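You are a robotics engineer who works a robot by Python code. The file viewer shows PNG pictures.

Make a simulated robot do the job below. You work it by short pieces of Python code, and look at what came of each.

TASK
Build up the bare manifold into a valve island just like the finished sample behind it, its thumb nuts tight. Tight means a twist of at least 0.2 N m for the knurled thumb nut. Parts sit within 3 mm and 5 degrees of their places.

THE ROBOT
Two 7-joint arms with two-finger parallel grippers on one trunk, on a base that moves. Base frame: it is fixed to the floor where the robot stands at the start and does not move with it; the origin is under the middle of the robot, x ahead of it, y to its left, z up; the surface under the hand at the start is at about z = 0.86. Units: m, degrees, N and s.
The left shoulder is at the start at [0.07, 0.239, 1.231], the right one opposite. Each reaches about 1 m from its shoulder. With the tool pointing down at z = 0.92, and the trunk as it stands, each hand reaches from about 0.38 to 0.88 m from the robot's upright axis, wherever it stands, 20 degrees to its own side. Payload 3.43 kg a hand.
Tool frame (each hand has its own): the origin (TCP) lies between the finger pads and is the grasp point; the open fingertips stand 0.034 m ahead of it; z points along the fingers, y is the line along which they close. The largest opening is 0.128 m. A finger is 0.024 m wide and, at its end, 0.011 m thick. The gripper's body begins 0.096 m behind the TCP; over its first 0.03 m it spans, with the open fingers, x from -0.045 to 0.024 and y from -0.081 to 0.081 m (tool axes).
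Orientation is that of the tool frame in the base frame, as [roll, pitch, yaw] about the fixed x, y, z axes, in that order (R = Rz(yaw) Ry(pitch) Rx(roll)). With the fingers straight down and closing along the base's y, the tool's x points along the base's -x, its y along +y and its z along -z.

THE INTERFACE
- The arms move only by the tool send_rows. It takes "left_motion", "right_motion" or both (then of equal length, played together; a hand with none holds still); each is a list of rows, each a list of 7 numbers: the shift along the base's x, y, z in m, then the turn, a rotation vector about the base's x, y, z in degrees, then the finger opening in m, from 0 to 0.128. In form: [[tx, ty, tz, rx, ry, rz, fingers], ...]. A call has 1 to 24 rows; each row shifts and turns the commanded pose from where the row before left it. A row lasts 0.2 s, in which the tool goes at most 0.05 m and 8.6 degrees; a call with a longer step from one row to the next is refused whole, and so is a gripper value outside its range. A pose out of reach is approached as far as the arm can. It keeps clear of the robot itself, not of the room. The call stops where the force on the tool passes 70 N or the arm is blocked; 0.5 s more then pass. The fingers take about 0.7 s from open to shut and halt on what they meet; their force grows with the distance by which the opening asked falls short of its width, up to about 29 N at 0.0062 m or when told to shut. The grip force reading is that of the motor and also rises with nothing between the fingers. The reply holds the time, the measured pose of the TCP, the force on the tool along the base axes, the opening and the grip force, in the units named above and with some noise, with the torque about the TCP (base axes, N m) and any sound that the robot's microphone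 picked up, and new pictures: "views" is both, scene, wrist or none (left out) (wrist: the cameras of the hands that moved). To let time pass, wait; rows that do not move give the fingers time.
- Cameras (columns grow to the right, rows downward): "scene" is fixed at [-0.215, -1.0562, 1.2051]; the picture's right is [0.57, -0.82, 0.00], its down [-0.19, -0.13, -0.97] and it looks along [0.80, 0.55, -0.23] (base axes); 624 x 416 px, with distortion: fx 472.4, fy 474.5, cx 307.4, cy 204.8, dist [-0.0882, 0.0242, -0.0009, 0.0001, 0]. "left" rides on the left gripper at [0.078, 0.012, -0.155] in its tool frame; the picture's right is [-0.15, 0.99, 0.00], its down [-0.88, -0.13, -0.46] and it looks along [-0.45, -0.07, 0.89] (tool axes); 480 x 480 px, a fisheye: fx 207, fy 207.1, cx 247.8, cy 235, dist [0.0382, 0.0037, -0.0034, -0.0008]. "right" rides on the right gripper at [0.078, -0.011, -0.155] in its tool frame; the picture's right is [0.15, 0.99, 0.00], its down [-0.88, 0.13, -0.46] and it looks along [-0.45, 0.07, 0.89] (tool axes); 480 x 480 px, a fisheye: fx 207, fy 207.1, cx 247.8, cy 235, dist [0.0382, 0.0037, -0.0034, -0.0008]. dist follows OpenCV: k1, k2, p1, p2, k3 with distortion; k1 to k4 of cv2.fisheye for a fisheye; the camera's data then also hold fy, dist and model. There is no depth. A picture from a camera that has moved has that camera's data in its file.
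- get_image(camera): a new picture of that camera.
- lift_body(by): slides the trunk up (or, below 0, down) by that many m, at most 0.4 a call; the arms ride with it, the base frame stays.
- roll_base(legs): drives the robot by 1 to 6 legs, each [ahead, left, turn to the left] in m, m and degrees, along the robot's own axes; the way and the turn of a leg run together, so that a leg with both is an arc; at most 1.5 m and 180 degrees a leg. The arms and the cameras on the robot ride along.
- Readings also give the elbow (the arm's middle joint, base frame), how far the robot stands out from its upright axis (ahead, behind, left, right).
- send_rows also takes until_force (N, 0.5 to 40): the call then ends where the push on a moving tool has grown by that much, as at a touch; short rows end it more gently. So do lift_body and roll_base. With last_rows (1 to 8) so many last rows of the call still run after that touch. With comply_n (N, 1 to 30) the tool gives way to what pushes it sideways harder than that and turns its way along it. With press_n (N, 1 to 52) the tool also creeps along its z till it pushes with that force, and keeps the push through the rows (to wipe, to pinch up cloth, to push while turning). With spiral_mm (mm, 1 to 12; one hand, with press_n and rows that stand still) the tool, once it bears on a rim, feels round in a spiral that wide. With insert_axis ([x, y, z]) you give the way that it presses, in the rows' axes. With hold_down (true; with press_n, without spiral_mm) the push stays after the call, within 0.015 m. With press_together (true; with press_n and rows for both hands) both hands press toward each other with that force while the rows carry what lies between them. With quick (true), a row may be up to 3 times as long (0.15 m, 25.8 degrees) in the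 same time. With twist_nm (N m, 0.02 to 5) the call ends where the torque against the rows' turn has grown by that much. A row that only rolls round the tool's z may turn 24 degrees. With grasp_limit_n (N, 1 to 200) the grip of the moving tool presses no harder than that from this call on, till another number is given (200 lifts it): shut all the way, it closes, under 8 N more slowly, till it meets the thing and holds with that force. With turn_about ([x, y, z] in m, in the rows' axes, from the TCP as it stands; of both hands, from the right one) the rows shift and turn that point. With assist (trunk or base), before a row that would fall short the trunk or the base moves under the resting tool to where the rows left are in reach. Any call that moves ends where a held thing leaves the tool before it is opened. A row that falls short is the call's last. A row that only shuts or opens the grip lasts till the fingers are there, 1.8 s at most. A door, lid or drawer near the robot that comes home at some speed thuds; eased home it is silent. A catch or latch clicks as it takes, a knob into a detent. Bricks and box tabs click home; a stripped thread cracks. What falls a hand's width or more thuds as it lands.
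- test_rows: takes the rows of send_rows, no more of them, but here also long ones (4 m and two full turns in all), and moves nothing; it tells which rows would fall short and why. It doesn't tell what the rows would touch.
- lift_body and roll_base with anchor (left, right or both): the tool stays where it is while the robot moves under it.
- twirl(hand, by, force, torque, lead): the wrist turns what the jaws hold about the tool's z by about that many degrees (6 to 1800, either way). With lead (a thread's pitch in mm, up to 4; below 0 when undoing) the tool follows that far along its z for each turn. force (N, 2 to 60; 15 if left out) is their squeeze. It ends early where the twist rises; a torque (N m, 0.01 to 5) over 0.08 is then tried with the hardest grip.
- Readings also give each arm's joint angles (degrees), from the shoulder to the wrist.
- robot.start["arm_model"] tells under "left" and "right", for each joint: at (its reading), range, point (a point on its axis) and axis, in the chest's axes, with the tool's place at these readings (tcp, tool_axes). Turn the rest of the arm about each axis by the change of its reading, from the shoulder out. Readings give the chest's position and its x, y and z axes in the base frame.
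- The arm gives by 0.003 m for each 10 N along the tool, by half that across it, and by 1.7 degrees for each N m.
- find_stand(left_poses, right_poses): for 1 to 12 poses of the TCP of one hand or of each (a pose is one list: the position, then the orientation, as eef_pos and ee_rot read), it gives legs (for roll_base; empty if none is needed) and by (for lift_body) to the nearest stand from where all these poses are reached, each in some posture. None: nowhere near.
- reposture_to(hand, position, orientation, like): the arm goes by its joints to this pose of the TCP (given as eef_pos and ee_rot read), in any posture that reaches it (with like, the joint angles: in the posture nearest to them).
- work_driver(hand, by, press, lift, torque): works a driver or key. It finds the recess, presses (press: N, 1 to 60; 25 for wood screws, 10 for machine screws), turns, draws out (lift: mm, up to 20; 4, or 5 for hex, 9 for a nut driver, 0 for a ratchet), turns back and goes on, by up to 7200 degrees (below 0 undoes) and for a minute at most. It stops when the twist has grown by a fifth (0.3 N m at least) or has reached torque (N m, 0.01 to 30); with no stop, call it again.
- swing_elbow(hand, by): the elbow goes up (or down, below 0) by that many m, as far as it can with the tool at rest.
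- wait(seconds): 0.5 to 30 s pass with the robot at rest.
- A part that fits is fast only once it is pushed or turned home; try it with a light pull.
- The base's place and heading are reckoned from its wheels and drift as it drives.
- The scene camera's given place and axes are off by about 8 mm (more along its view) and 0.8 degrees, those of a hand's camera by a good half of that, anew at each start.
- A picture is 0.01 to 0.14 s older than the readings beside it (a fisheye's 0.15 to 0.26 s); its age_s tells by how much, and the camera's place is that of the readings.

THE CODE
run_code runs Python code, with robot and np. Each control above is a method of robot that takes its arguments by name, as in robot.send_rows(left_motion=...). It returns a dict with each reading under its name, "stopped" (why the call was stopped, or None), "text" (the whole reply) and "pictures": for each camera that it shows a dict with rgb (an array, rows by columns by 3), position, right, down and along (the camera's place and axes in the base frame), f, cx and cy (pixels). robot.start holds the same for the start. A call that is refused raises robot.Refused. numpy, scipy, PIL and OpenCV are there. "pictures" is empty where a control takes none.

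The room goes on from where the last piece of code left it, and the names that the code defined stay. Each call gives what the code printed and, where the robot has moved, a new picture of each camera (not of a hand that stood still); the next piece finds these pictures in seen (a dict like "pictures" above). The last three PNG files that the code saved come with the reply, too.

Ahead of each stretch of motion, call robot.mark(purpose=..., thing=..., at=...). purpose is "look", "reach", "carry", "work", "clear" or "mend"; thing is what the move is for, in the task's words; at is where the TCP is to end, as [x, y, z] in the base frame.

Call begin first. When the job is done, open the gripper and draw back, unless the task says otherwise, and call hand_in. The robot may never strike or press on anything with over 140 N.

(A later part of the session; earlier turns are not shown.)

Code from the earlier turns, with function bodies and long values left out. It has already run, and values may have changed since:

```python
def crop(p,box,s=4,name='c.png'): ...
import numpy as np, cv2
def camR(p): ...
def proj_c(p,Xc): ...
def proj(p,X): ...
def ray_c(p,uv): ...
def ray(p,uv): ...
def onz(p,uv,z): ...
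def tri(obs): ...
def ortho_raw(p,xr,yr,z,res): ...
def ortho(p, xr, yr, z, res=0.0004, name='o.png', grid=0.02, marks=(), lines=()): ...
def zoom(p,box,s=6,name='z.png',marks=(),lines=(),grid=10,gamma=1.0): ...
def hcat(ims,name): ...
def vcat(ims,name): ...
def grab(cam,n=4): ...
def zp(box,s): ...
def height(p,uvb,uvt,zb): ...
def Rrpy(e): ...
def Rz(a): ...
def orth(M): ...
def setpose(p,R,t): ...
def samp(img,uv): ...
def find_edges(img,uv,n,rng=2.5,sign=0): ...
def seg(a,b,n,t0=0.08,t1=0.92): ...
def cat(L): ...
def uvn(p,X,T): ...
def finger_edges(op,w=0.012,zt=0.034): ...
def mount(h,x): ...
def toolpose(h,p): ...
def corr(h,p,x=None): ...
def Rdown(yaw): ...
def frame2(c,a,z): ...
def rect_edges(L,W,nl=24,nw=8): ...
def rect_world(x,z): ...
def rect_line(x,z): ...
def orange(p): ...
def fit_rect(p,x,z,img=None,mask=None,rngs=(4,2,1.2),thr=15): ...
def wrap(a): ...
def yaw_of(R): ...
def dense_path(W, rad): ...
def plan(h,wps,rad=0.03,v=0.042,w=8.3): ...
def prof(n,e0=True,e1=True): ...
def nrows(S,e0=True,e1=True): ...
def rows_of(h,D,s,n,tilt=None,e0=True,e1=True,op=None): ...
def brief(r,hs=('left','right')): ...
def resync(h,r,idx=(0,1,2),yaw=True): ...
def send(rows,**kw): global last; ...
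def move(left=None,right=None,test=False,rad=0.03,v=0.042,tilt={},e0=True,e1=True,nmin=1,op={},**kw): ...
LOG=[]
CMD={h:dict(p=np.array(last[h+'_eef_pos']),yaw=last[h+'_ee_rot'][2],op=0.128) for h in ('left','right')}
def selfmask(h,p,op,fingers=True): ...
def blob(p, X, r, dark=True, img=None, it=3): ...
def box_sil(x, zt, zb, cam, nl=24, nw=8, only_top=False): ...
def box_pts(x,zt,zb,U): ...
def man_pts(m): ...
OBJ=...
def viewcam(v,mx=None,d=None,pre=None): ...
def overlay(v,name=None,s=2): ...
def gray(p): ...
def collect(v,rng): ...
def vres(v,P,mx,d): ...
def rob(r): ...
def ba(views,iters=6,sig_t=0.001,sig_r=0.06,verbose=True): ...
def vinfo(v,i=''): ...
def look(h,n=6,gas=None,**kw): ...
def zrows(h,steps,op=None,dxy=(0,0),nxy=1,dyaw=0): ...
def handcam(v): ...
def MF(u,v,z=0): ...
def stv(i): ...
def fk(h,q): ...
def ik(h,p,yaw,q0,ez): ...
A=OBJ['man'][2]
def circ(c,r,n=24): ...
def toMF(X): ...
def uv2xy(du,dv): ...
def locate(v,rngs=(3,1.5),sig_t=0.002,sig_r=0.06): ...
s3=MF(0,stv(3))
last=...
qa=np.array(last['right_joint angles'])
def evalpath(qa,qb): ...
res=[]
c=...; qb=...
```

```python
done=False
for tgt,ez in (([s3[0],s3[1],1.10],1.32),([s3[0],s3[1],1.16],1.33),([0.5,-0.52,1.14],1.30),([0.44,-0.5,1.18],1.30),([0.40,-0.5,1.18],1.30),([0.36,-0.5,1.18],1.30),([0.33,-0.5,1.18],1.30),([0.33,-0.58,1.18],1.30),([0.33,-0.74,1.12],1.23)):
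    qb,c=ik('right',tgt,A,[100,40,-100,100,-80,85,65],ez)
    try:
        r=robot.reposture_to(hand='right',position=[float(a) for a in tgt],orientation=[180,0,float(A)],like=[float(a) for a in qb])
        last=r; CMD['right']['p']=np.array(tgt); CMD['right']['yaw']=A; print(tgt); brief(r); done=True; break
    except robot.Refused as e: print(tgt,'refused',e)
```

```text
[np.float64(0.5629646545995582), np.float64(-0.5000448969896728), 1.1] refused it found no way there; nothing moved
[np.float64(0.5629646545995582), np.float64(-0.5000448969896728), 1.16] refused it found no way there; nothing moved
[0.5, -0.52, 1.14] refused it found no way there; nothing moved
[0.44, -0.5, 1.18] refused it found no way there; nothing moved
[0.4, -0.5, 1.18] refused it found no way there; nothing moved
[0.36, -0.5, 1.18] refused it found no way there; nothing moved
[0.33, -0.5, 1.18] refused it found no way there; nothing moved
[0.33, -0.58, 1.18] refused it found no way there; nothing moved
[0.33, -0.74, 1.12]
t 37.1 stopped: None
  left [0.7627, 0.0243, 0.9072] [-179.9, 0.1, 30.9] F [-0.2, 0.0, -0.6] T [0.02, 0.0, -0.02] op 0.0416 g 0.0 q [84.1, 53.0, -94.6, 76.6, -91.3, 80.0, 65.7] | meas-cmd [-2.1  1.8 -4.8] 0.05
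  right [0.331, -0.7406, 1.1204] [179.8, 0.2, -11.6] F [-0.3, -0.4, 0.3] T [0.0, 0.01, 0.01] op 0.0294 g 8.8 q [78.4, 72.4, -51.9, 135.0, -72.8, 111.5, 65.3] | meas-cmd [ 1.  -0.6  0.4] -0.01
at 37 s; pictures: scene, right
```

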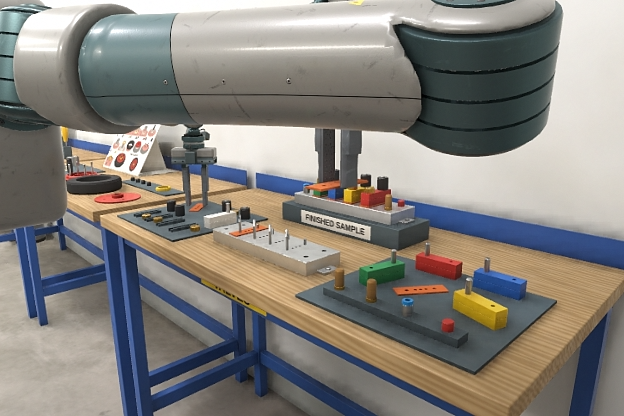

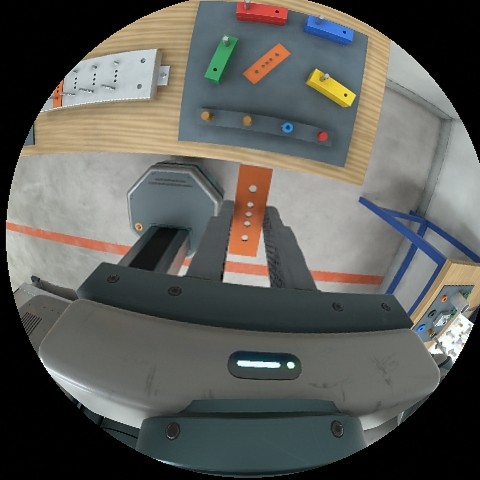

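```python
vr=look('right',holes=[14,15]); vr['ex']=lambda uv: ~((uv[...,0]>230)&(uv[...,0]<280)&(uv[...,1]>160)); locate(vr)
r=move(right=[(s3[0],s3[1],1.02),(None,None,0.980)],rad=0.035)
vr=look('right',holes=[3,4,5,6,7,8,12,13,14,15]); p=locate(vr)
def gasket_err(v,i):
    p=viewcam(v); R,t=p['tool']; hc=handcam(v); x,e,n=fit_rect(hc,[0,0,0,.0945,.0303],-0.032); print('in hand',x,e,n); E=[]
    for u in (-.026,-.01,0,.01,.026):
        B,c,rr=blob(hc,[u+x[0],x[1],-0.032],0.003,img=orange(hc)); E.append(toMF(t+R@Rdown(0)@B)-[u,stv(i),0])
    E=np.array(E); print('holes err mm',(E*1000).round(2).tolist())
    F=np.array([toMF(t+R@Rdown(0)@frame2(x[:2],x[2],-0.032)([u,0,0]))-[u,stv(i),0] for u in (-.026,.026)]); print('outline err mm',(F*1000).round(2).tolist())
    return E,F
E,F=gasket_err(vr,3)
zoom(p,(60,130,340,290),5,'a.png',marks=man_pts(OBJ['man']))
```

```text
r d [-0.03 -0.   -0.01] [-2.  -1.7 -1.3] vs read [-0.6 -1.2 -3.6] vs cmd [ 0.4 -1.8 -3.2] matR:75/0.51 R1:34/0.27 man:4/1.73
  tool [ 0.3304 -0.7418  1.1168] [179.71   0.1  -11.66] MF [-179.23 -365.98  228.23]
t 40.4 stopped: None
  >> right joints allow a turn about the tool's z of: [100.0, -240.0]
  right [0.566, -0.499, 0.9779] [-179.9, 0.0, -11.5] F [0.2, 1.5, -0.2] T [0.0, 0.01, -0.03] op 0.0294 g 7.8 q [82.0, 28.3, -82.2, 105.4, -95.9, 95.5, 77.0] | meas-cmd [ 3.   1.  -2.1] 0.09
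 r d [-0.05  0.08  0.12] [-1.4 -0.1  0.1] vs read [-0.8 -0.2 -0.8] vs cmd [ 2.2  0.8 -2.9] matL:18/0.39 matR:48/0.46 R1:34/0.41 man:18/0.42
  tool [ 0.5652 -0.4992  0.9771] [-179.99    0.15  -11.59] MF [  2.04 -81.17  88.56]
in hand [ 0.0002  0.0003 -0.1022  0.0941  0.0298] 0.11033152212655727 64
holes err mm [[2.23, 1.67, 56.62], [2.62, 1.21, 56.58], [2.28, 1.59, 56.56], [2.36, 1.36, 56.53], [2.22, 1.38, 56.49]]
outline err mm [[2.14, 1.62, 56.62], [2.14, 1.54, 56.49]]
at 40 s; pictures: scene, right, a.png
```

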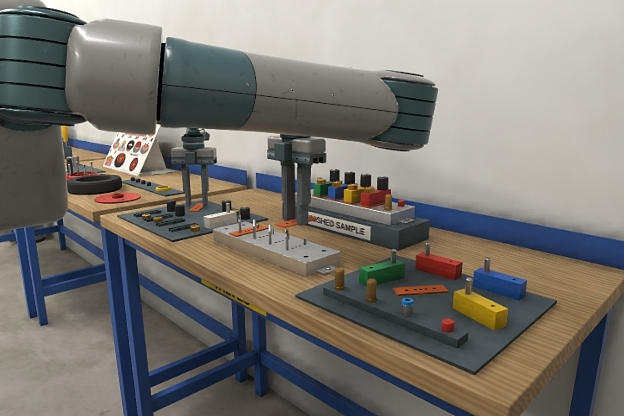

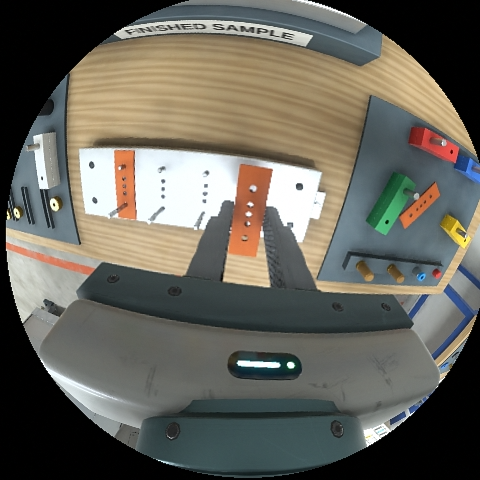

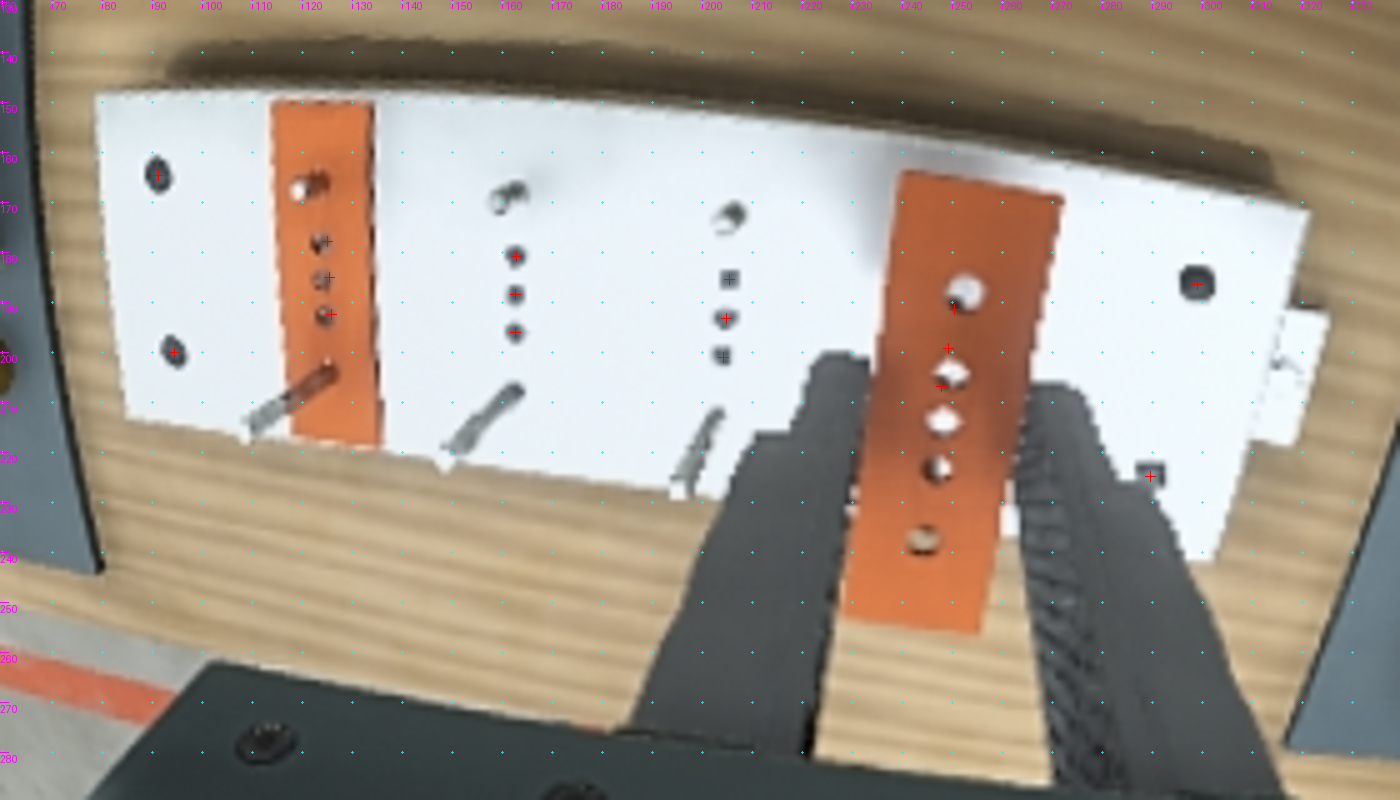

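```python
r=send(zrows('right',[-0.002,-0.002,-0.0015],dxy=uv2xy(-0.0022,-0.0015),nxy=2))
vr=look('right',holes=[3,4,5,6,7,8,12,13,15]); p=locate(vr); E,F=gasket_err(vr,3)
```

```text
t 41.3 stopped: None
  >> right joints allow a turn about the tool's z of: [100.0, -250.0]
  right [0.5606, -0.5002, 0.9744] [-179.9, 0.0, -11.5] F [0.0, 0.1, 0.5] T [0.03, -0.02, 0.01] op 0.0294 g 8.3 q [81.7, 28.7, -82.3, 106.1, -96.2, 95.4, 77.4] | meas-cmd [ 0.1  0.9 -0.1] 0.09
 r d [0.1  0.09 0.15] [-0.3 -0.3  0.4] vs read [ 1.5 -0.9  0.3] vs cmd [ 1.6 -0.   0.2] matL:18/0.42 matR:44/0.46 R1:34/0.39 man:18/0.46
  tool [ 0.5621 -0.5011  0.9747] [180.     0.11 -11.62] MF [ -0.59 -83.61  86.14]
in hand [ 0.0002  0.0004 -0.1107  0.0941  0.0298] 0.12568574139754773 64
holes err mm [[-0.22, -0.77, 54.18], [0.02, -0.96, 54.15], [-0.34, -0.81, 54.13], [-0.3, -1.11, 54.12], [-0.38, -1.09, 54.09]]
outline err mm [[-0.45, -0.8, 54.18], [-0.45, -0.91, 54.09]]
at 41 s; pictures: scene, right
```

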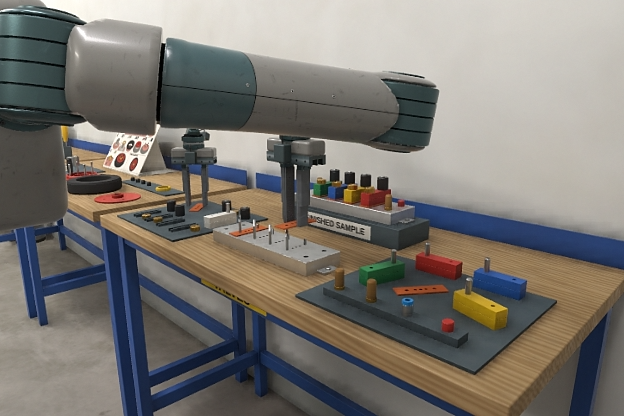

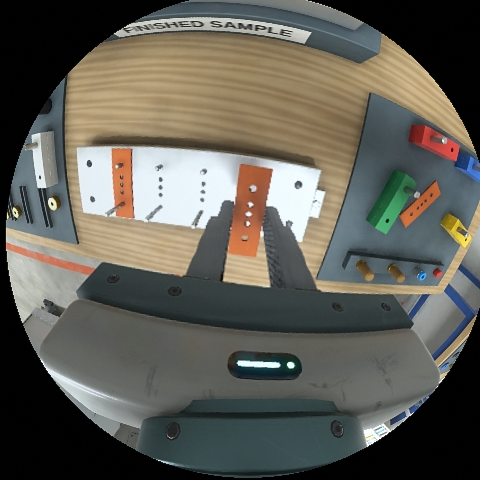

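```python
r=send(zrows('right',[-0.0015,-0.0015,-0.0013,-0.001],dxy=uv2xy(0.0004,0.0008),nxy=1))
vr=look('right',holes=[3,4,5,6,7,8,12,13,15]); p=locate(vr); E,F=gasket_err(vr,3)
e=(E.mean(0)+F.mean(0))/2
if np.hypot(e[0],e[1])<0.0007:
    steps=[-0.0012]*4+[-0.002,-0.003]+[-0.004]*5+[-0.003,-0.002,-0.0015,-0.0015,-0.002,-0.003,-0.002,-0.0015]+[-0.001]*5
    print(sum(steps),len(steps))
    r=send(zrows('right',steps,dxy=uv2xy(-0.7*e[0],-0.7*e[1])),until_force=3)
    vr=look('right',holes=[3,4,5,6,7,8,12,13,15]); p=locate(vr); E,F=gasket_err(vr,3)
    zoom(p,(60,130,340,290),5,'a.png')
```

```text
t 42.5 stopped: None
  >> right joints allow a turn about the tool's z of: [100.0, -250.0]
  right [0.562, -0.5, 0.9695] [-179.9, 0.0, -11.5] F [0.1, 0.3, 0.4] T [-0.01, -0.03, -0.02] op 0.0294 g 8.1 q [81.3, 28.5, -82.6, 106.0, -96.7, 95.0, 77.4] | meas-cmd [0.9 0.4 0.3] 0.09
 r d [0.04 0.11 0.02] [-1.6  1.   1.5] vs read [-0.   0.9 -0.5] vs cmd [ 0.9  1.3 -0.2] matL:17/0.40 matR:43/0.52 R1:34/0.35 man:18/0.31
  tool [ 0.562  -0.4991  0.969 ] [179.98   0.12 -11.6 ] MF [ -1.15 -81.66  80.43]
in hand [ 0.0002  0.0003 -0.0798  0.094   0.0298] 0.10944653151189479 64
holes err mm [[-0.35, 1.01, 48.49], [-0.55, 0.79, 48.45], [-1.19, 1.09, 48.43], [-0.85, 0.84, 48.41], [-0.96, 0.9, 48.38]]
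outline err mm [[-1.01, 1.1, 48.49], [-1.01, 1.03, 48.38]]
at 43 s; pictures: scene, right
```

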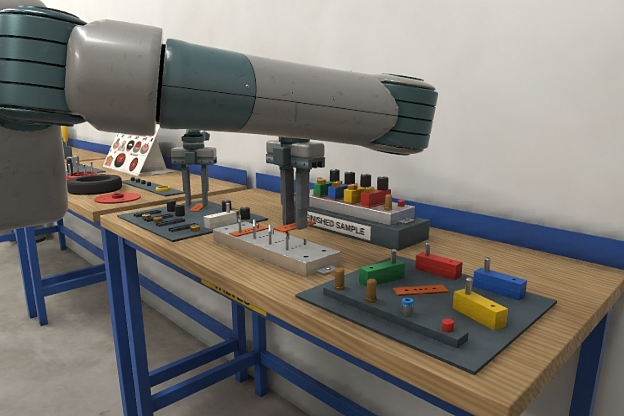

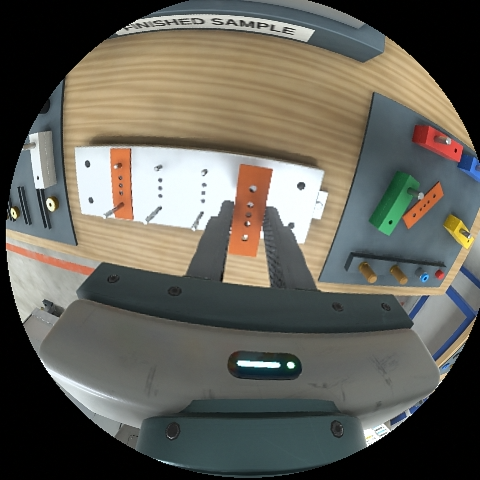

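```python
vr=look('right',3,holes=[3,4,5,6,7,8,12,13,15]); p=locate(vr)
for k in range(2):
    last=robot.wait(seconds=0.5); brief(last); print(last['chest position'],last['chest axes'][2])
    vr=look('right',3,holes=[3,4,5,6,7,8,12,13,15]); p=locate(vr)
```

```text
r d [0.04 0.11 0.02] [-1.6  1.   1.5] vs read [-0.   0.9 -0.5] vs cmd [ 0.9  1.3 -0.2] matL:17/0.40 matR:43/0.54 R1:34/0.36 man:18/0.32
  tool [ 0.562  -0.4991  0.969 ] [179.98   0.12 -11.6 ] MF [ -1.15 -81.65  80.43]
t 43.0 stopped: None
  left [0.764, 0.0249, 0.9063] [-179.9, 0.2, 31.0] F [-0.1, -0.5, 0.0] T [0.01, 0.02, 0.01] op 0.0416 g 0.1 q [84.6, 53.1, -95.2, 76.9, -91.1, 79.8, 65.9] | meas-cmd [-0.8  2.4 -5.7] 0.15
  right [0.5616, -0.5005, 0.9693] [-179.9, 0.0, -11.5] F [0.6, 0.0, 0.0] T [-0.02, 0.0, -0.01] op 0.0294 g 8.0 q [81.3, 28.5, -82.6, 106.1, -96.7, 95.0, 77.4] | meas-cmd [ 0.5 -0.1  0.1] 0.09
[0.0227, -0.2988, 1.2363] [0.0046, 0.0002, 1.0]
 r d [0.03 0.12 0.03] [-1.7  1.   1. ] vs read [ 0.1  0.9 -1.1] vs cmd [ 0.6  0.8 -1. ] matL:17/0.57 matR:41/0.59 R1:34/0.47 man:18/0.27
  tool [ 0.5617 -0.4996  0.9682] [179.98   0.13 -11.59] MF [ -1.38 -82.19  79.67]
t 43.5 stopped: None
  left [0.7639, 0.0249, 0.9063] [-179.9, 0.2, 31.0] F [-0.1, 0.1, -0.7] T [0.04, -0.01, -0.02] op 0.0416 g 0.0 q [84.6, 53.1, -95.2, 76.9, -91.1, 79.8, 65.9] | meas-cmd [-0.9  2.4 -5.7] 0.15
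  right [0.5616, -0.5005, 0.9693] [-179.9, 0.0, -11.5] F [0.6, -0.1, -0.3] T [0.0, 0.02, -0.02] op 0.0294 g 8.5 q [81.3, 28.5, -82.6, 106.1, -96.7, 95.0, 77.4] | meas-cmd [ 0.5 -0.1  0.1] 0.09
[0.0227, -0.2988, 1.2363] [0.0046, 0.0002, 1.0]
 r d [0.02 0.13 0.03] [-1.6  1.   0.9] vs read [ 0.   0.9 -1.1] vs cmd [ 0.5  0.8 -1. ] matL:17/0.59 matR:42/0.58 R1:34/0.39 man:18/0.40
  tool [ 0.5616 -0.4996  0.9682] [179.97   0.15 -11.6 ] MF [ -1.43 -82.2   79.64]
at 44 s; pictures: scene
```

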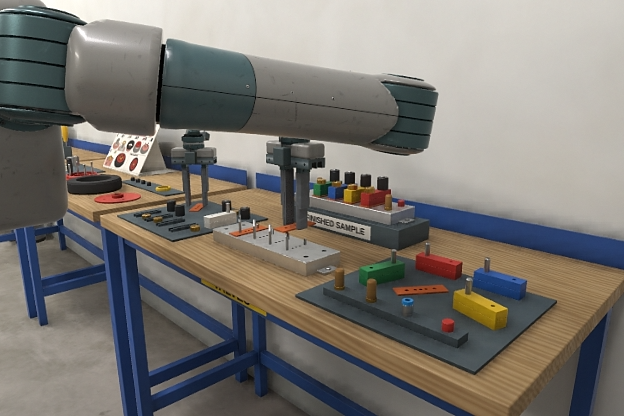

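```python
steps=[0,-0.0003,-0.0008]+[-0.0012]*2+[-0.002,-0.003]+[-0.004]*5+[-0.003,-0.002,-0.0015,-0.002,-0.003,-0.003,-0.002]+[-0.001]*5
print(sum(steps),len(steps))
r=send(zrows('right',steps,dxy=uv2xy(0.0012,-0.0005),nxy=2),until_force=3)
vr=look('right',holes=[3,4,5,6,7,8,12,13,15]); p=locate(vr); E,F=gasket_err(vr,3)
zoom(p,(60,130,340,290),5,'a.png')
```

```text
-0.05 24
t 46.0 stopped: stopped in row 10 (right hand): the force on the tool changed by as much as was asked; the commanded pose now lies on the row's line, as far along as the tool got
  >> right joints allow a turn about the tool's z of: [100.0, -250.0]
  >> stopped in row 10 (right hand): the force on the tool changed by as much as was asked; the commanded pose now lies on the row's line, as far along as the tool got
  right [0.5618, -0.5011, 0.9585] [-179.9, 0.0, -11.6] F [1.4, 0.7, -0.5] T [0.05, -0.05, -0.05] op 0.0294 g 8.5 q [80.3, 28.8, -83.0, 106.0, -97.8, 94.3, 77.1] | meas-cmd [-0.3 -0.  39.3] -0.01
 r d [-0.02  0.09  0.14] [-1.7 -0.2 -0.8] vs read [ 0.4 -0.  -1.3] vs cmd [ 0.4 -0.  -1.3] matL:15/0.53 matR:27/0.74 R1:34/0.25 man:18/0.31
  tool [ 0.5622 -0.5011  0.9572] [-179.92    0.09  -11.66] MF [ -0.51 -83.62  68.72]
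in hand [ 0.0002  0.0004 -0.1045  0.0941  0.0298] 0.09997490883106 64
holes err mm [[-1.75, -0.64, 36.76], [-0.08, -0.66, 36.73], [-0.52, -0.76, 36.72], [-0.29, -1.08, 36.7], [-0.37, -0.98, 36.68]]
outline err mm [[-0.34, -0.73, 36.76], [-0.34, -0.88, 36.68]]
at 46 s; pictures: scene, right, a.png
```

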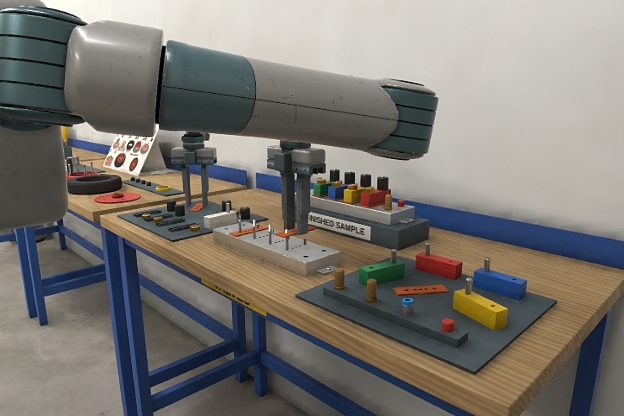

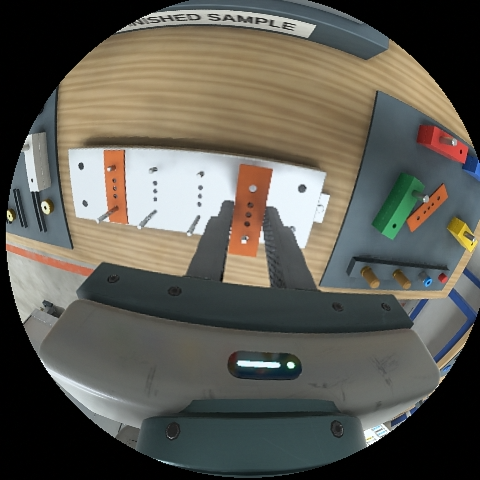

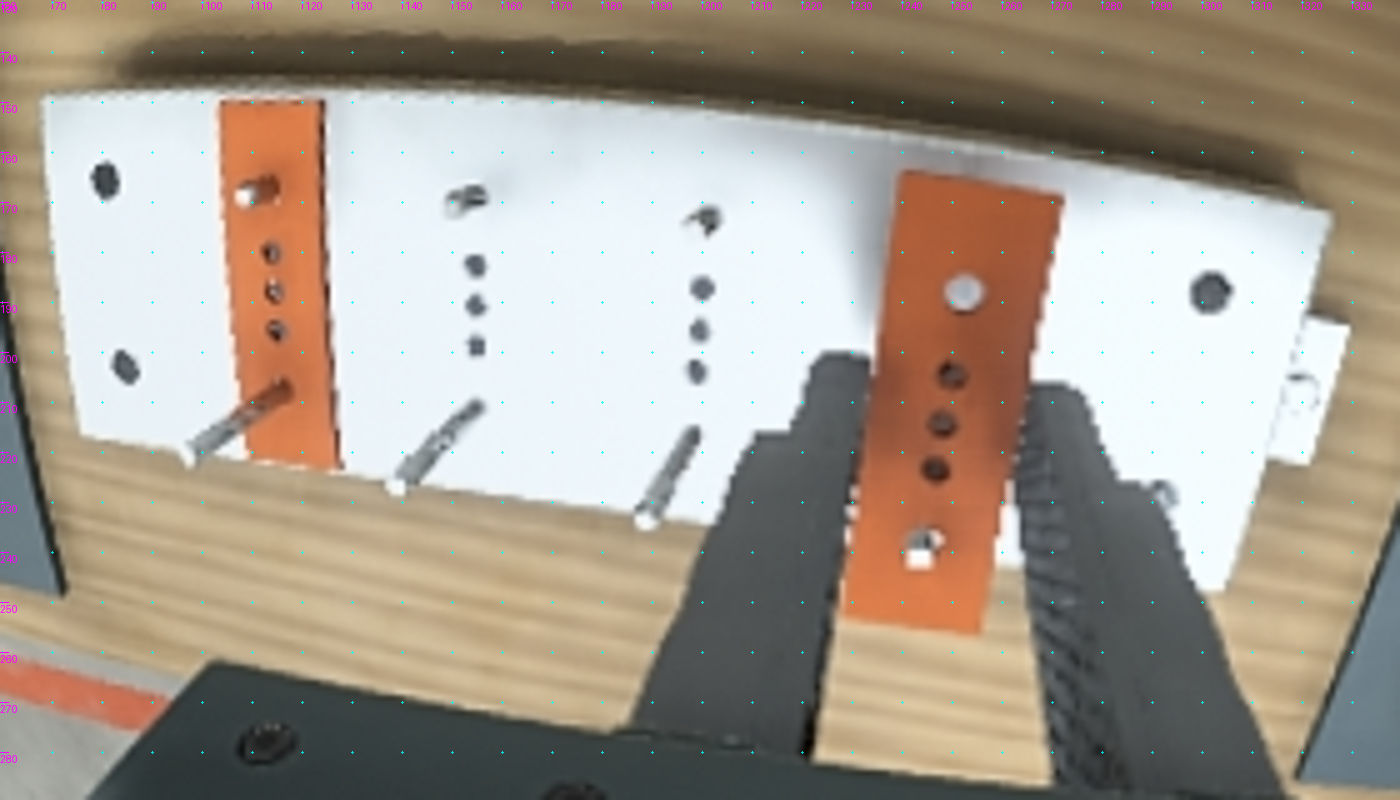

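```python
steps=[0,-0.0005,-0.001,-0.0015,-0.002]+[-0.003]*4+[-0.002,-0.0015,-0.0015,-0.0015,-0.002,-0.0025,-0.002]+[-0.001]*7
print(sum(steps),len(steps))
r=send(zrows('right',steps,dxy=uv2xy(0.0005,0.0008),nxy=2),until_force=3)
vr=look('right',holes=[3,4,5,6,7,8,12,13,15]); p=locate(vr); E,F=gasket_err(vr,3)
zoom(p,(60,130,340,290),5,'a.png')
```

```text
-0.037 23
t 49.0 stopped: stopped in row 12 (right hand): the force on the tool changed by as much as was asked; the commanded pose now lies on the row's line, as far along as the tool got
  >> right joints allow a turn about the tool's z of: [100.0, -250.0]
  >> stopped in row 12 (right hand): the force on the tool changed by as much as was asked; the commanded pose now lies on the row's line, as far along as the tool got
  right [0.5623, -0.5003, 0.9393] [-179.9, 0.1, -11.5] F [-0.2, 0.4, -1.7] T [-0.02, 0.06, 0.07] op 0.0294 g 8.1 q [78.8, 28.5, -83.8, 105.1, -99.4, 93.1, 76.5] | meas-cmd [-0.2  0.1 17.8] 0.1
 r d [0.05 0.08 0.04] [-1.5  1.3 -1.7] vs read [ 1.2 -0.4 -1.4] vs cmd [ 1.2 -0.4 -1.4] matL:12/0.42 matR:18/0.78 R1:32/0.22 man:18/0.34
  tool [ 0.5635 -0.5007  0.9379] [-180.      0.23  -11.61] MF [  0.62 -82.92  49.37]
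in hand [ 0.0003  0.0003 -0.0122  0.0944  0.0297] 0.09174322239744569 61
holes err mm [[-1.24, -0.67, 17.48], [0.88, 0.06, 17.41], [0.67, -0.14, 17.37], [0.66, -0.37, 17.33], [0.65, -0.1, 17.26]]
outline err mm [[0.77, -0.17, 17.47], [0.77, -0.18, 17.26]]
at 49 s; pictures: scene, right, a.png
```

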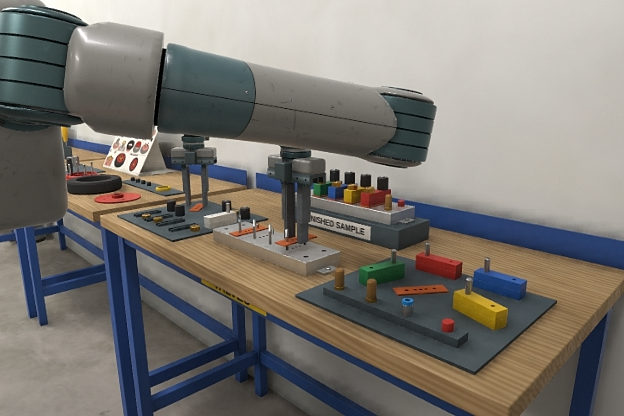

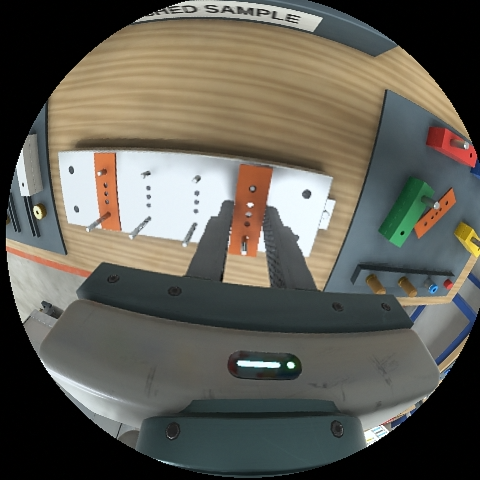

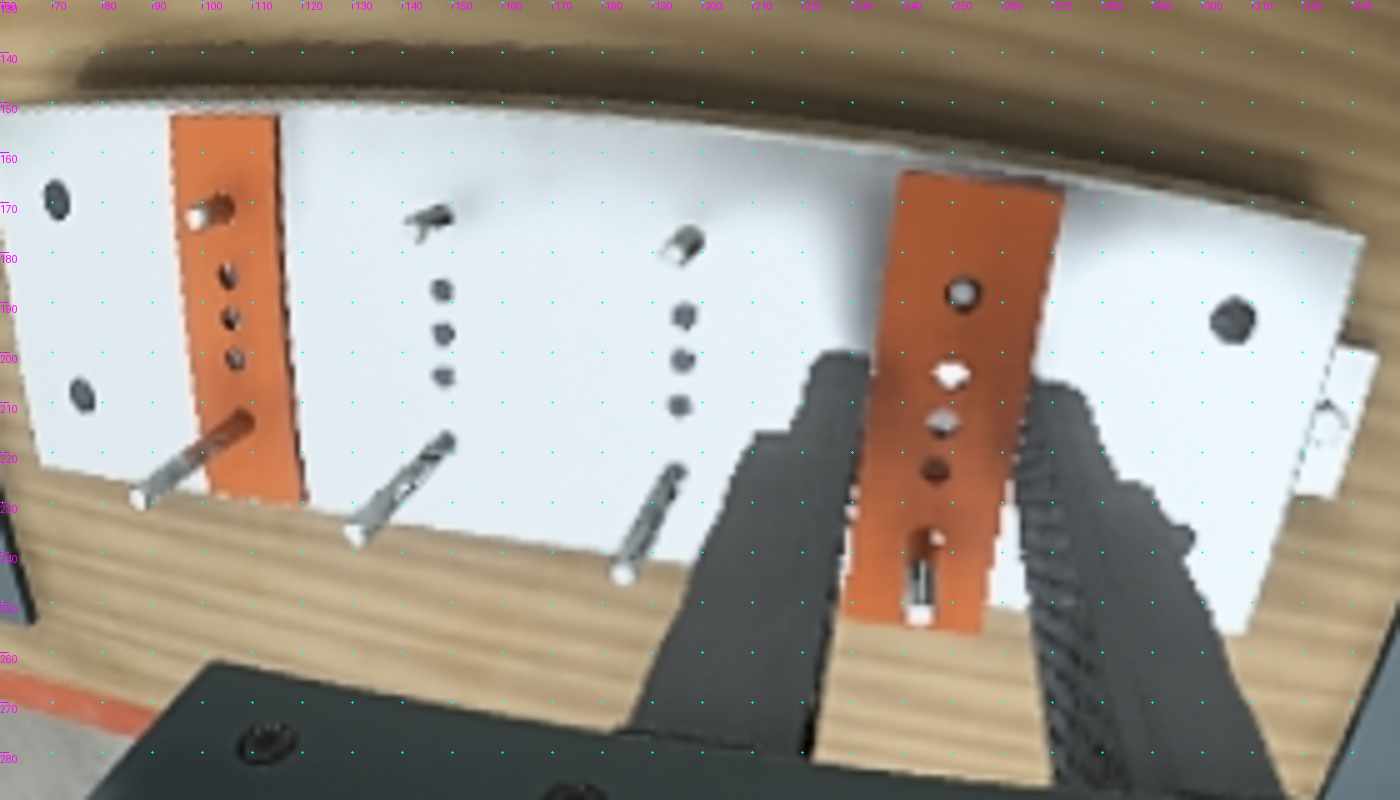

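```python
steps=[0,0,-0.0006,-0.0008,-0.001,-0.001,-0.0012]+[-0.0015]*5+[-0.001]*7
print(sum(steps),len(steps))
r=send(zrows('right',steps,dxy=uv2xy(-0.0007,0.0003),nxy=1),until_force=3.5)
vr=look('right',holes=[3,4,5,6,7,8,12,13,15]); p=locate(vr); E,F=gasket_err(vr,3)
zoom(p,(60,130,340,290),5,'a.png')
```

```text
-0.0191 19
t 51.4 stopped: stopped in row 10 (right hand): the force on the tool changed by as much as was asked; the commanded pose now lies on the row's line, as far along as the tool got
  >> right joints allow a turn about the tool's z of: [100.0, -250.0]
  >> stopped in row 10 (right hand): the force on the tool changed by as much as was asked; the commanded pose now lies on the row's line, as far along as the tool got
  right [0.5616, -0.4998, 0.9342] [-179.8, 0.0, -11.5] F [2.9, 1.6, -1.5] T [0.02, -0.06, -0.03] op 0.0294 g 8.2 q [78.3, 28.7, -84.0, 105.5, -100.0, 92.7, 76.6] | meas-cmd [-0.1  0.1 14. ] 0.0
 r d [0.03 0.08 0.13] [-1.8  0.6 -0.1] vs read [ 0.8 -1.1 -1. ] vs cmd [ 0.8 -1.1 -1. ] matL:12/0.23 matR:17/1.01 R1:32/0.27 man:18/0.21
  tool [ 0.5624 -0.5009  0.9332] [-179.87    0.07  -11.61] MF [ -0.39 -83.38  44.62]
in hand [ 0.0003  0.0004 -0.0944  0.0943  0.0297] 0.13446176209254565 61
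holes err mm [[-0.57, -1.4, 12.66], [-0.31, -0.28, 12.64], [-0.19, -0.53, 12.62], [-0.26, -0.71, 12.61], [-0.46, -0.48, 12.59]]
outline err mm [[-0.14, -0.5, 12.66], [-0.14, -0.59, 12.59]]
at 51 s; pictures: scene, right, a.png
```

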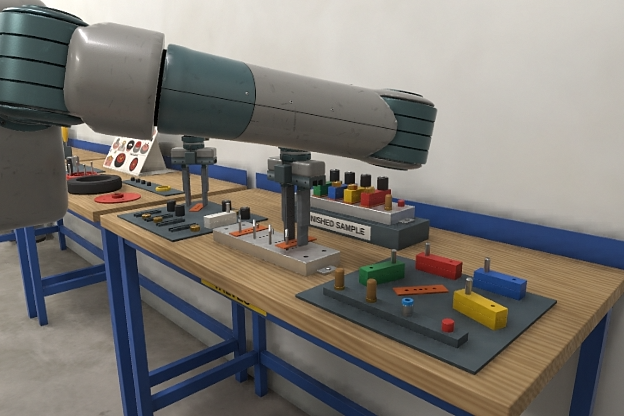

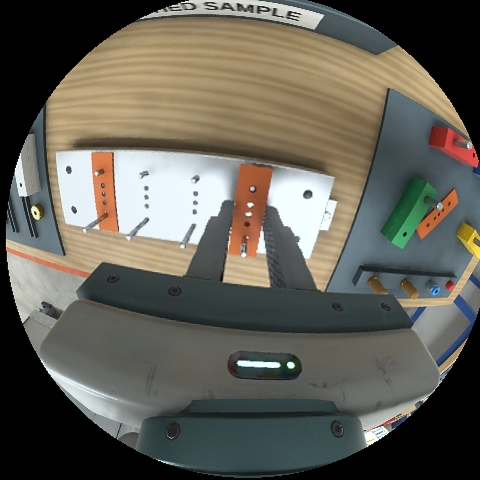

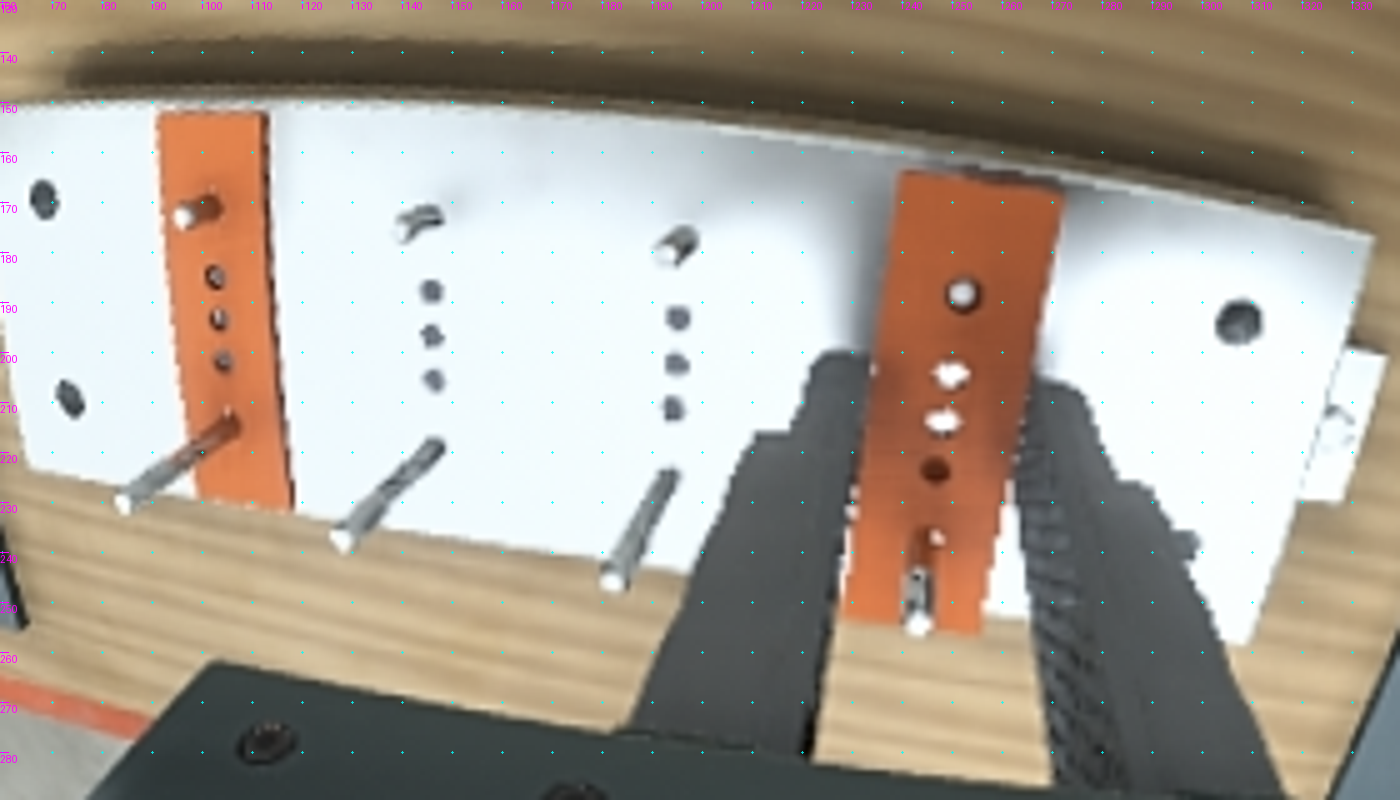

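```python
steps=[-0.0005,-0.001,-0.0015,-0.002,-0.002,-0.0015,-0.001,-0.0005]
r=send(zrows('right',steps,dxy=(0.0006,0.0005),nxy=1),until_force=6)
vr=look('right',holes=[3,4,5,6,7,8,12,13,15]); p=locate(vr); E,F=gasket_err(vr,3)
zoom(p,(60,130,340,290),5,'a.png')
```

```text
t 53.4 stopped: None
  >> right joints allow a turn about the tool's z of: [100.0, -250.0]
  right [0.5633, -0.4997, 0.9253] [-179.9, 0.0, -11.5] F [0.4, 0.7, 0.3] T [-0.04, 0.01, -0.04] op 0.0294 g 8.0 q [77.7, 28.4, -84.4, 104.9, -100.7, 92.3, 76.5] | meas-cmd [ 1.1 -0.4  1.1] 0.0
 r d [0.   0.03 0.23] [-1.9 -1.6  1.3] vs read [-0.5 -0.  -0.2] vs cmd [ 0.6 -0.4  0.9] matL:10/0.27 matR:16/0.67 R1:31/0.32 man:18/0.32
  tool [ 0.5628 -0.4997  0.9251] [180.     0.18 -11.61] MF [ -0.25 -82.1   36.56]
in hand [ 0.0002  0.0003 -0.0325  0.0944  0.0297] 0.11212777696628874 60
holes err mm [[-0.99, 0.55, 4.65], [-0.17, 0.89, 4.6], [-0.32, 0.72, 4.56], [-0.19, 0.5, 4.53], [-1.76, -0.25, 4.49]]
outline err mm [[-0.11, 0.62, 4.65], [-0.11, 0.58, 4.48]]
at 53 s; pictures: scene, right, a.png
```

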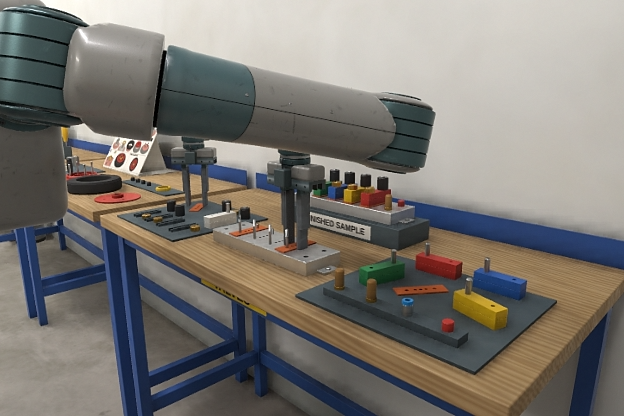

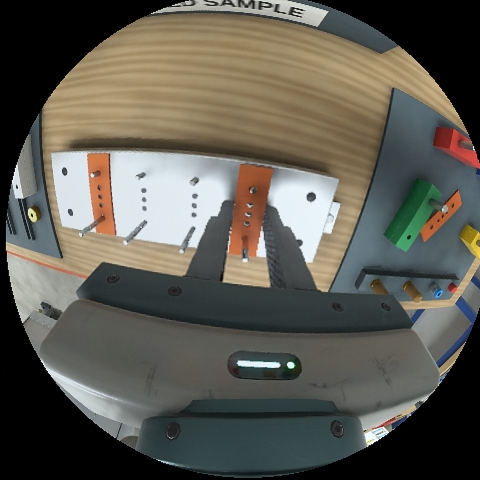

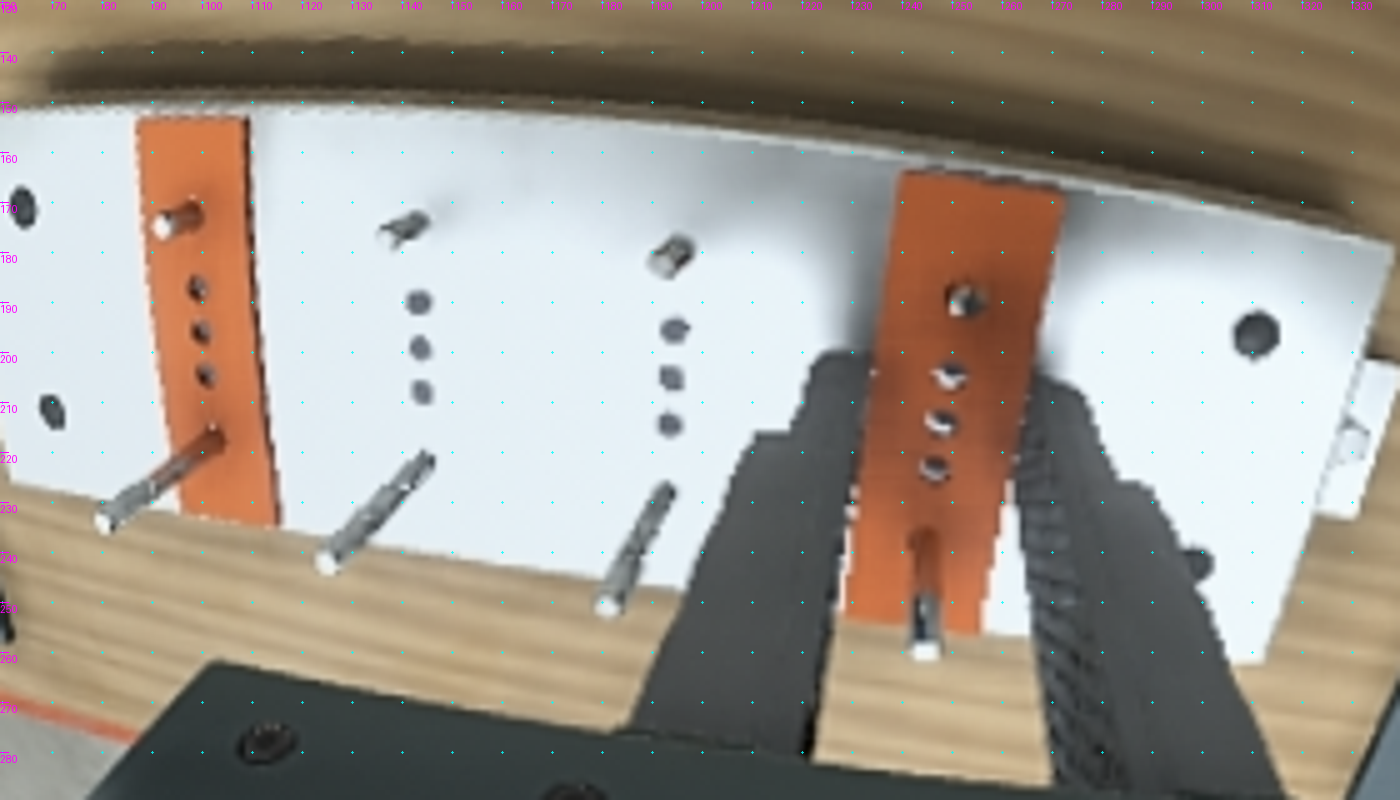

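```python
robot.mark(purpose='clear',thing='gasket',at=[float(s3[0]),float(s3[1]),0.99])
r=send({'right':[[0,0,-0.001,0,0,0,0.0],[0,0,0,0,0,0,0.042]]})
vl=look('left',holes=[]); p=locate(vl); g=fit_rect(p,np.r_[OBJ['L1'],.0945,.0303],0.8675)[0]; t=p['tool'][1]; d=g[:2]-t[:2]; print(d)
robot.mark(purpose='reach',thing='gasket',at=[float(g[0]),float(g[1]),0.8995])
r=send(zrows('left',[-0.001,-0.0015,-0.001]+[-0.0008]*9,dxy=d,nxy=2),until_force=2.5)
r=send(zrows('left',[-0.0003,0],op=0.0),grasp_limit_n=9)
ONMAT=['R1']
vl=look('left',holes=[]); p=locate(vl); print(fit_rect(handcam(vl),[0,0,0,.0945,.0303],-0.032))
```

```text
t 54.1 stopped: None
  >> right joints allow a turn about the tool's z of: [100.0, -250.0]
  right [0.5637, -0.5002, 0.9247] [-180.0, 0.1, -11.5] F [0.5, -0.9, 0.1] T [-0.03, -0.01, -0.04] op 0.0422 g 0.1 q [77.6, 28.3, -84.5, 104.6, -100.8, 92.2, 76.2] | meas-cmd [ 1.5 -0.9  1.5] 0.0
 l d [-0.02 -0.01  0.05] [-2.1  0.2 -1.5] vs read [-1.4 -0.1 -0.5] vs cmd [-2.2  2.3 -6.3] matL:43/0.68 L1:34/0.57
  tool [0.7626 0.0248 0.9057] [179.97   0.02  31.  ] MF [ 90.03 471.92  17.17]
[ 0.002  -0.0025]
t 56.7 stopped: stopped in row 11 (left hand): the force on the tool changed by as much as was asked; the commanded pose now lies on the row's line, as far along as the tool got
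  >> left joints allow a turn about the tool's z of: [230.0, -100.0]
  >> stopped in row 11 (left hand): the force on the tool changed by as much as was asked; the commanded pose now lies on the row's line, as far along as the tool got
  left [0.7651, 0.0221, 0.9008] [-179.9, 0.1, 31.0] F [-0.4, 1.2, 0.9] T [0.0, -0.06, -0.01] op 0.0413 g 0.0 q [83.8, 52.5, -95.2, 76.1, -91.3, 79.2, 65.8] | meas-cmd [-1.7  2.1 -0.5] 0.15
t 58.5 stopped: None
  >> left joints allow a turn about the tool's z of: [230.0, -100.0]
  left [0.765, 0.0219, 0.9009] [-179.9, 0.3, 31.0] F [0.5, 0.2, 2.0] T [-0.01, -0.05, 0.02] op 0.0293 g 7.1 q [83.8, 52.5, -95.1, 76.1, -91.2, 79.3, 65.7] | meas-cmd [-0.1 -0.2  0.4] 0.0
 l d [ 0.   -0.02  0.03] [-0.7  0.6  0. ] vs read [-0.1  0.3 -1.7] vs cmd [-0.2  0.1 -1.3] matL:41/0.47
  tool [0.7649 0.0222 0.8992] [179.9    0.25  31.  ] MF [ 92.81 469.77  10.7 ]
(array([-0.0004,  0.0002, -0.0894,  0.094 ,  0.0301]), np.float64(0.0834920668731218), 64)
at 58 s; pictures: scene, right, left
```

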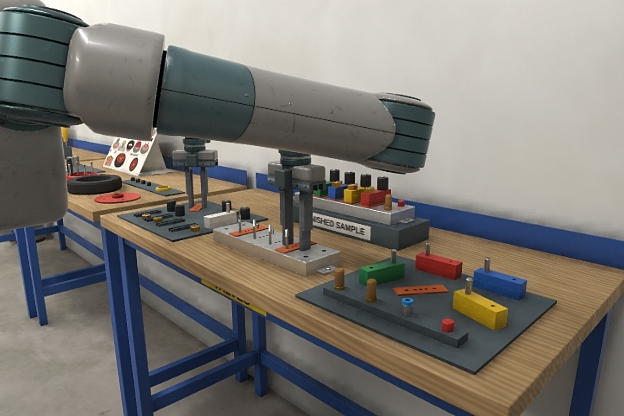

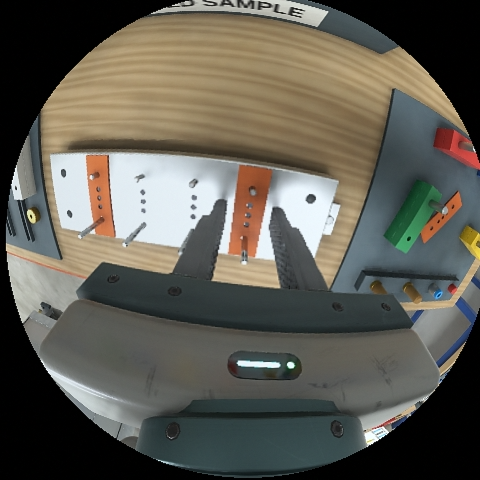

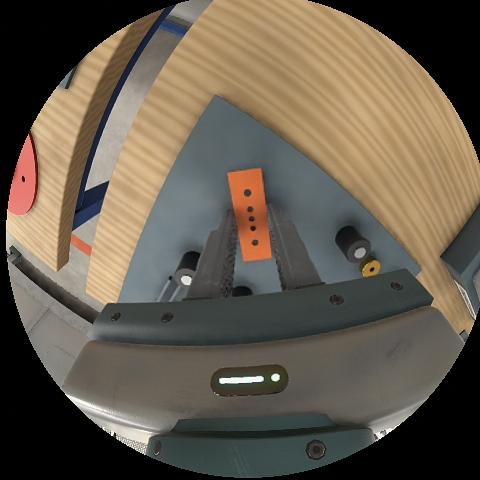

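```python
def prof(n,e0=True,e1=True):
    k=np.arange(n); w=np.ones(n)
    if e0: w=np.minimum(w,(k+0.8)/2.8)
    if e1: w=np.minimum(w,((n-k)/4.2)**1.5)
    return w
def brief(r,hs=('left','right')):
    print('t',r['t'],'stopped:',r['stopped'])
    std=('t:','left_','right_','trunk','robot x','stands','chest','left joints allow','right joints allow')
    for l in r['text'].split('\n'):
        if not l.startswith(std) and l!=r['stopped']: print('  >>',l)
    for h in hs:
        c=CMD[h]
        print(' ',h,r[h+'_eef_pos'],r[h+'_ee_rot'],'F',r[h+'_wrist_force'],'T',r[h+'_ft_torque'],'op',r[h+'_opening'],'g',r[h+'_grasp_force'],'q',np.round(r[h+'_joint angles']).astype(int),'ez',r[h+'_elbow'][2],'| m-c',np.round((np.array(r[h+'_eef_pos'])-c['p'])*1000,1),round(wrap(r[h+'_ee_rot'][2]-c['yaw']),2))
def send(rows,**kw):
    global last
    r=robot.send_rows(**{h+'_motion':v for h,v in rows.items()},**kw); last=r
    for h,v in rows.items():
        v=np.array(v); c=CMD[h]; c['p']=c['p']+v[:,:3].sum(0); c['yaw']+=v[:,5].sum(); c['op']=v[-1,6]
    LOG.append(({k:v for k,v in r.items() if k!='pictures'},{h:dict(CMD[h],p=CMD[h]['p'].copy()) for h in CMD},kw))
    brief(r,rows.keys())
    for h in rows:
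        if r['stopped'] or 'press_n' in kw or 'comply_n' in kw:
            far=np.linalg.norm(CMD[h]['p'][:2]-r[h+'_eef_pos'][:2])>0.004 or abs(wrap(r[h+'_ee_rot'][2]-CMD[h]['yaw']))>1
            resync(h,r,(0,1,2) if far else (2,),far)
    return r
def settle(s=0.5):
    global last
    last=robot.wait(seconds=s); return last
s1=MF(0,stv(1)); g=OBJ['R1']
robot.mark(purpose='carry',thing='gasket',at=[float(s1[0]),float(s1[1]),0.923])
r=move(left=[(None,None,1.0),(s1[0]+0.0004,s1[1],1.005,360+A),(None,None,0.982)],right=[(None,None,1.0),(g[0],g[1],0.995,g[2]),(None,None,0.914)],rad=0.04,v=0.042)
settle()
vl=look('left',holes=[6,7,8,12,13,14,15]); p=locate(vl); E,F=gasket_err(vl,1)
vr=look('right',holes=[14,15]); pr=locate(vr); print(fit_rect(pr,np.r_[OBJ['R1'],.0945,.0303],0.8675))
```

```text
t 63.0 stopped: None
  left [0.5843, -0.3924, 0.9805] [-179.9, 0.2, -11.7] F [0.0, 0.4, -0.6] T [0.0, -0.01, 0.02] op 0.0293 g 7.7 q [ 90  18 -93 100 -90  87  80] ez 1.2378 | m-c [-1.2  0.  -1.5] -0.11
  right [0.5467, -0.7888, 0.9169] [-179.7, 0.2, -48.1] F [-0.6, -0.4, 0.3] T [0.0, -0.03, -0.03] op 0.0422 g 0.1 q [ 75  56 -80  97 -99  88  78] ez 1.1694 | m-c [ 2.7 -1.5  2.9] 0.22
 l d [-0.12  0.06  0.02] [-0.5  0.7 -0.3] vs read [ 0.5 -0.2  0.4] vs cmd [-0.7 -0.3 -1.1] matL:48/0.40 matR:18/0.54 R1:17/0.66 man:14/0.66
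  tool [ 0.5848 -0.3927  0.9809] [-179.92    0.02  -11.77] MF [-0.23 27.16 92.35]
in hand [-0.0004  0.0002  0.0428  0.094   0.0297] 0.12291114081400056 64
holes err mm [[-0.59, -0.0, 60.36], [-0.19, 0.0, 60.35], [-0.43, 0.08, 60.35], [-0.74, -0.22, 60.34], [-0.71, -0.35, 60.34]]
outline err mm [[-0.6, -0.05, 60.36], [-0.6, -0.16, 60.34]]
 r d [ 0.04 -0.01  0.1 ] [-2.1  1.1 -0.4] vs read [-0.1 -0.1 -1.2] vs cmd [ 2.7 -1.6  1.8] matR:64/0.36 R1:34/0.52
  tool [ 0.5467 -0.7889  0.9158] [-179.85    0.18  -48.33] MF [  42.18 -368.64   27.32]
(array([  0.5442,  -0.7874, -48.5114,   0.0945,   0.0303]), np.float64(0.06590448889637036), 64)
at 63 s; pictures: scene, right, left
```

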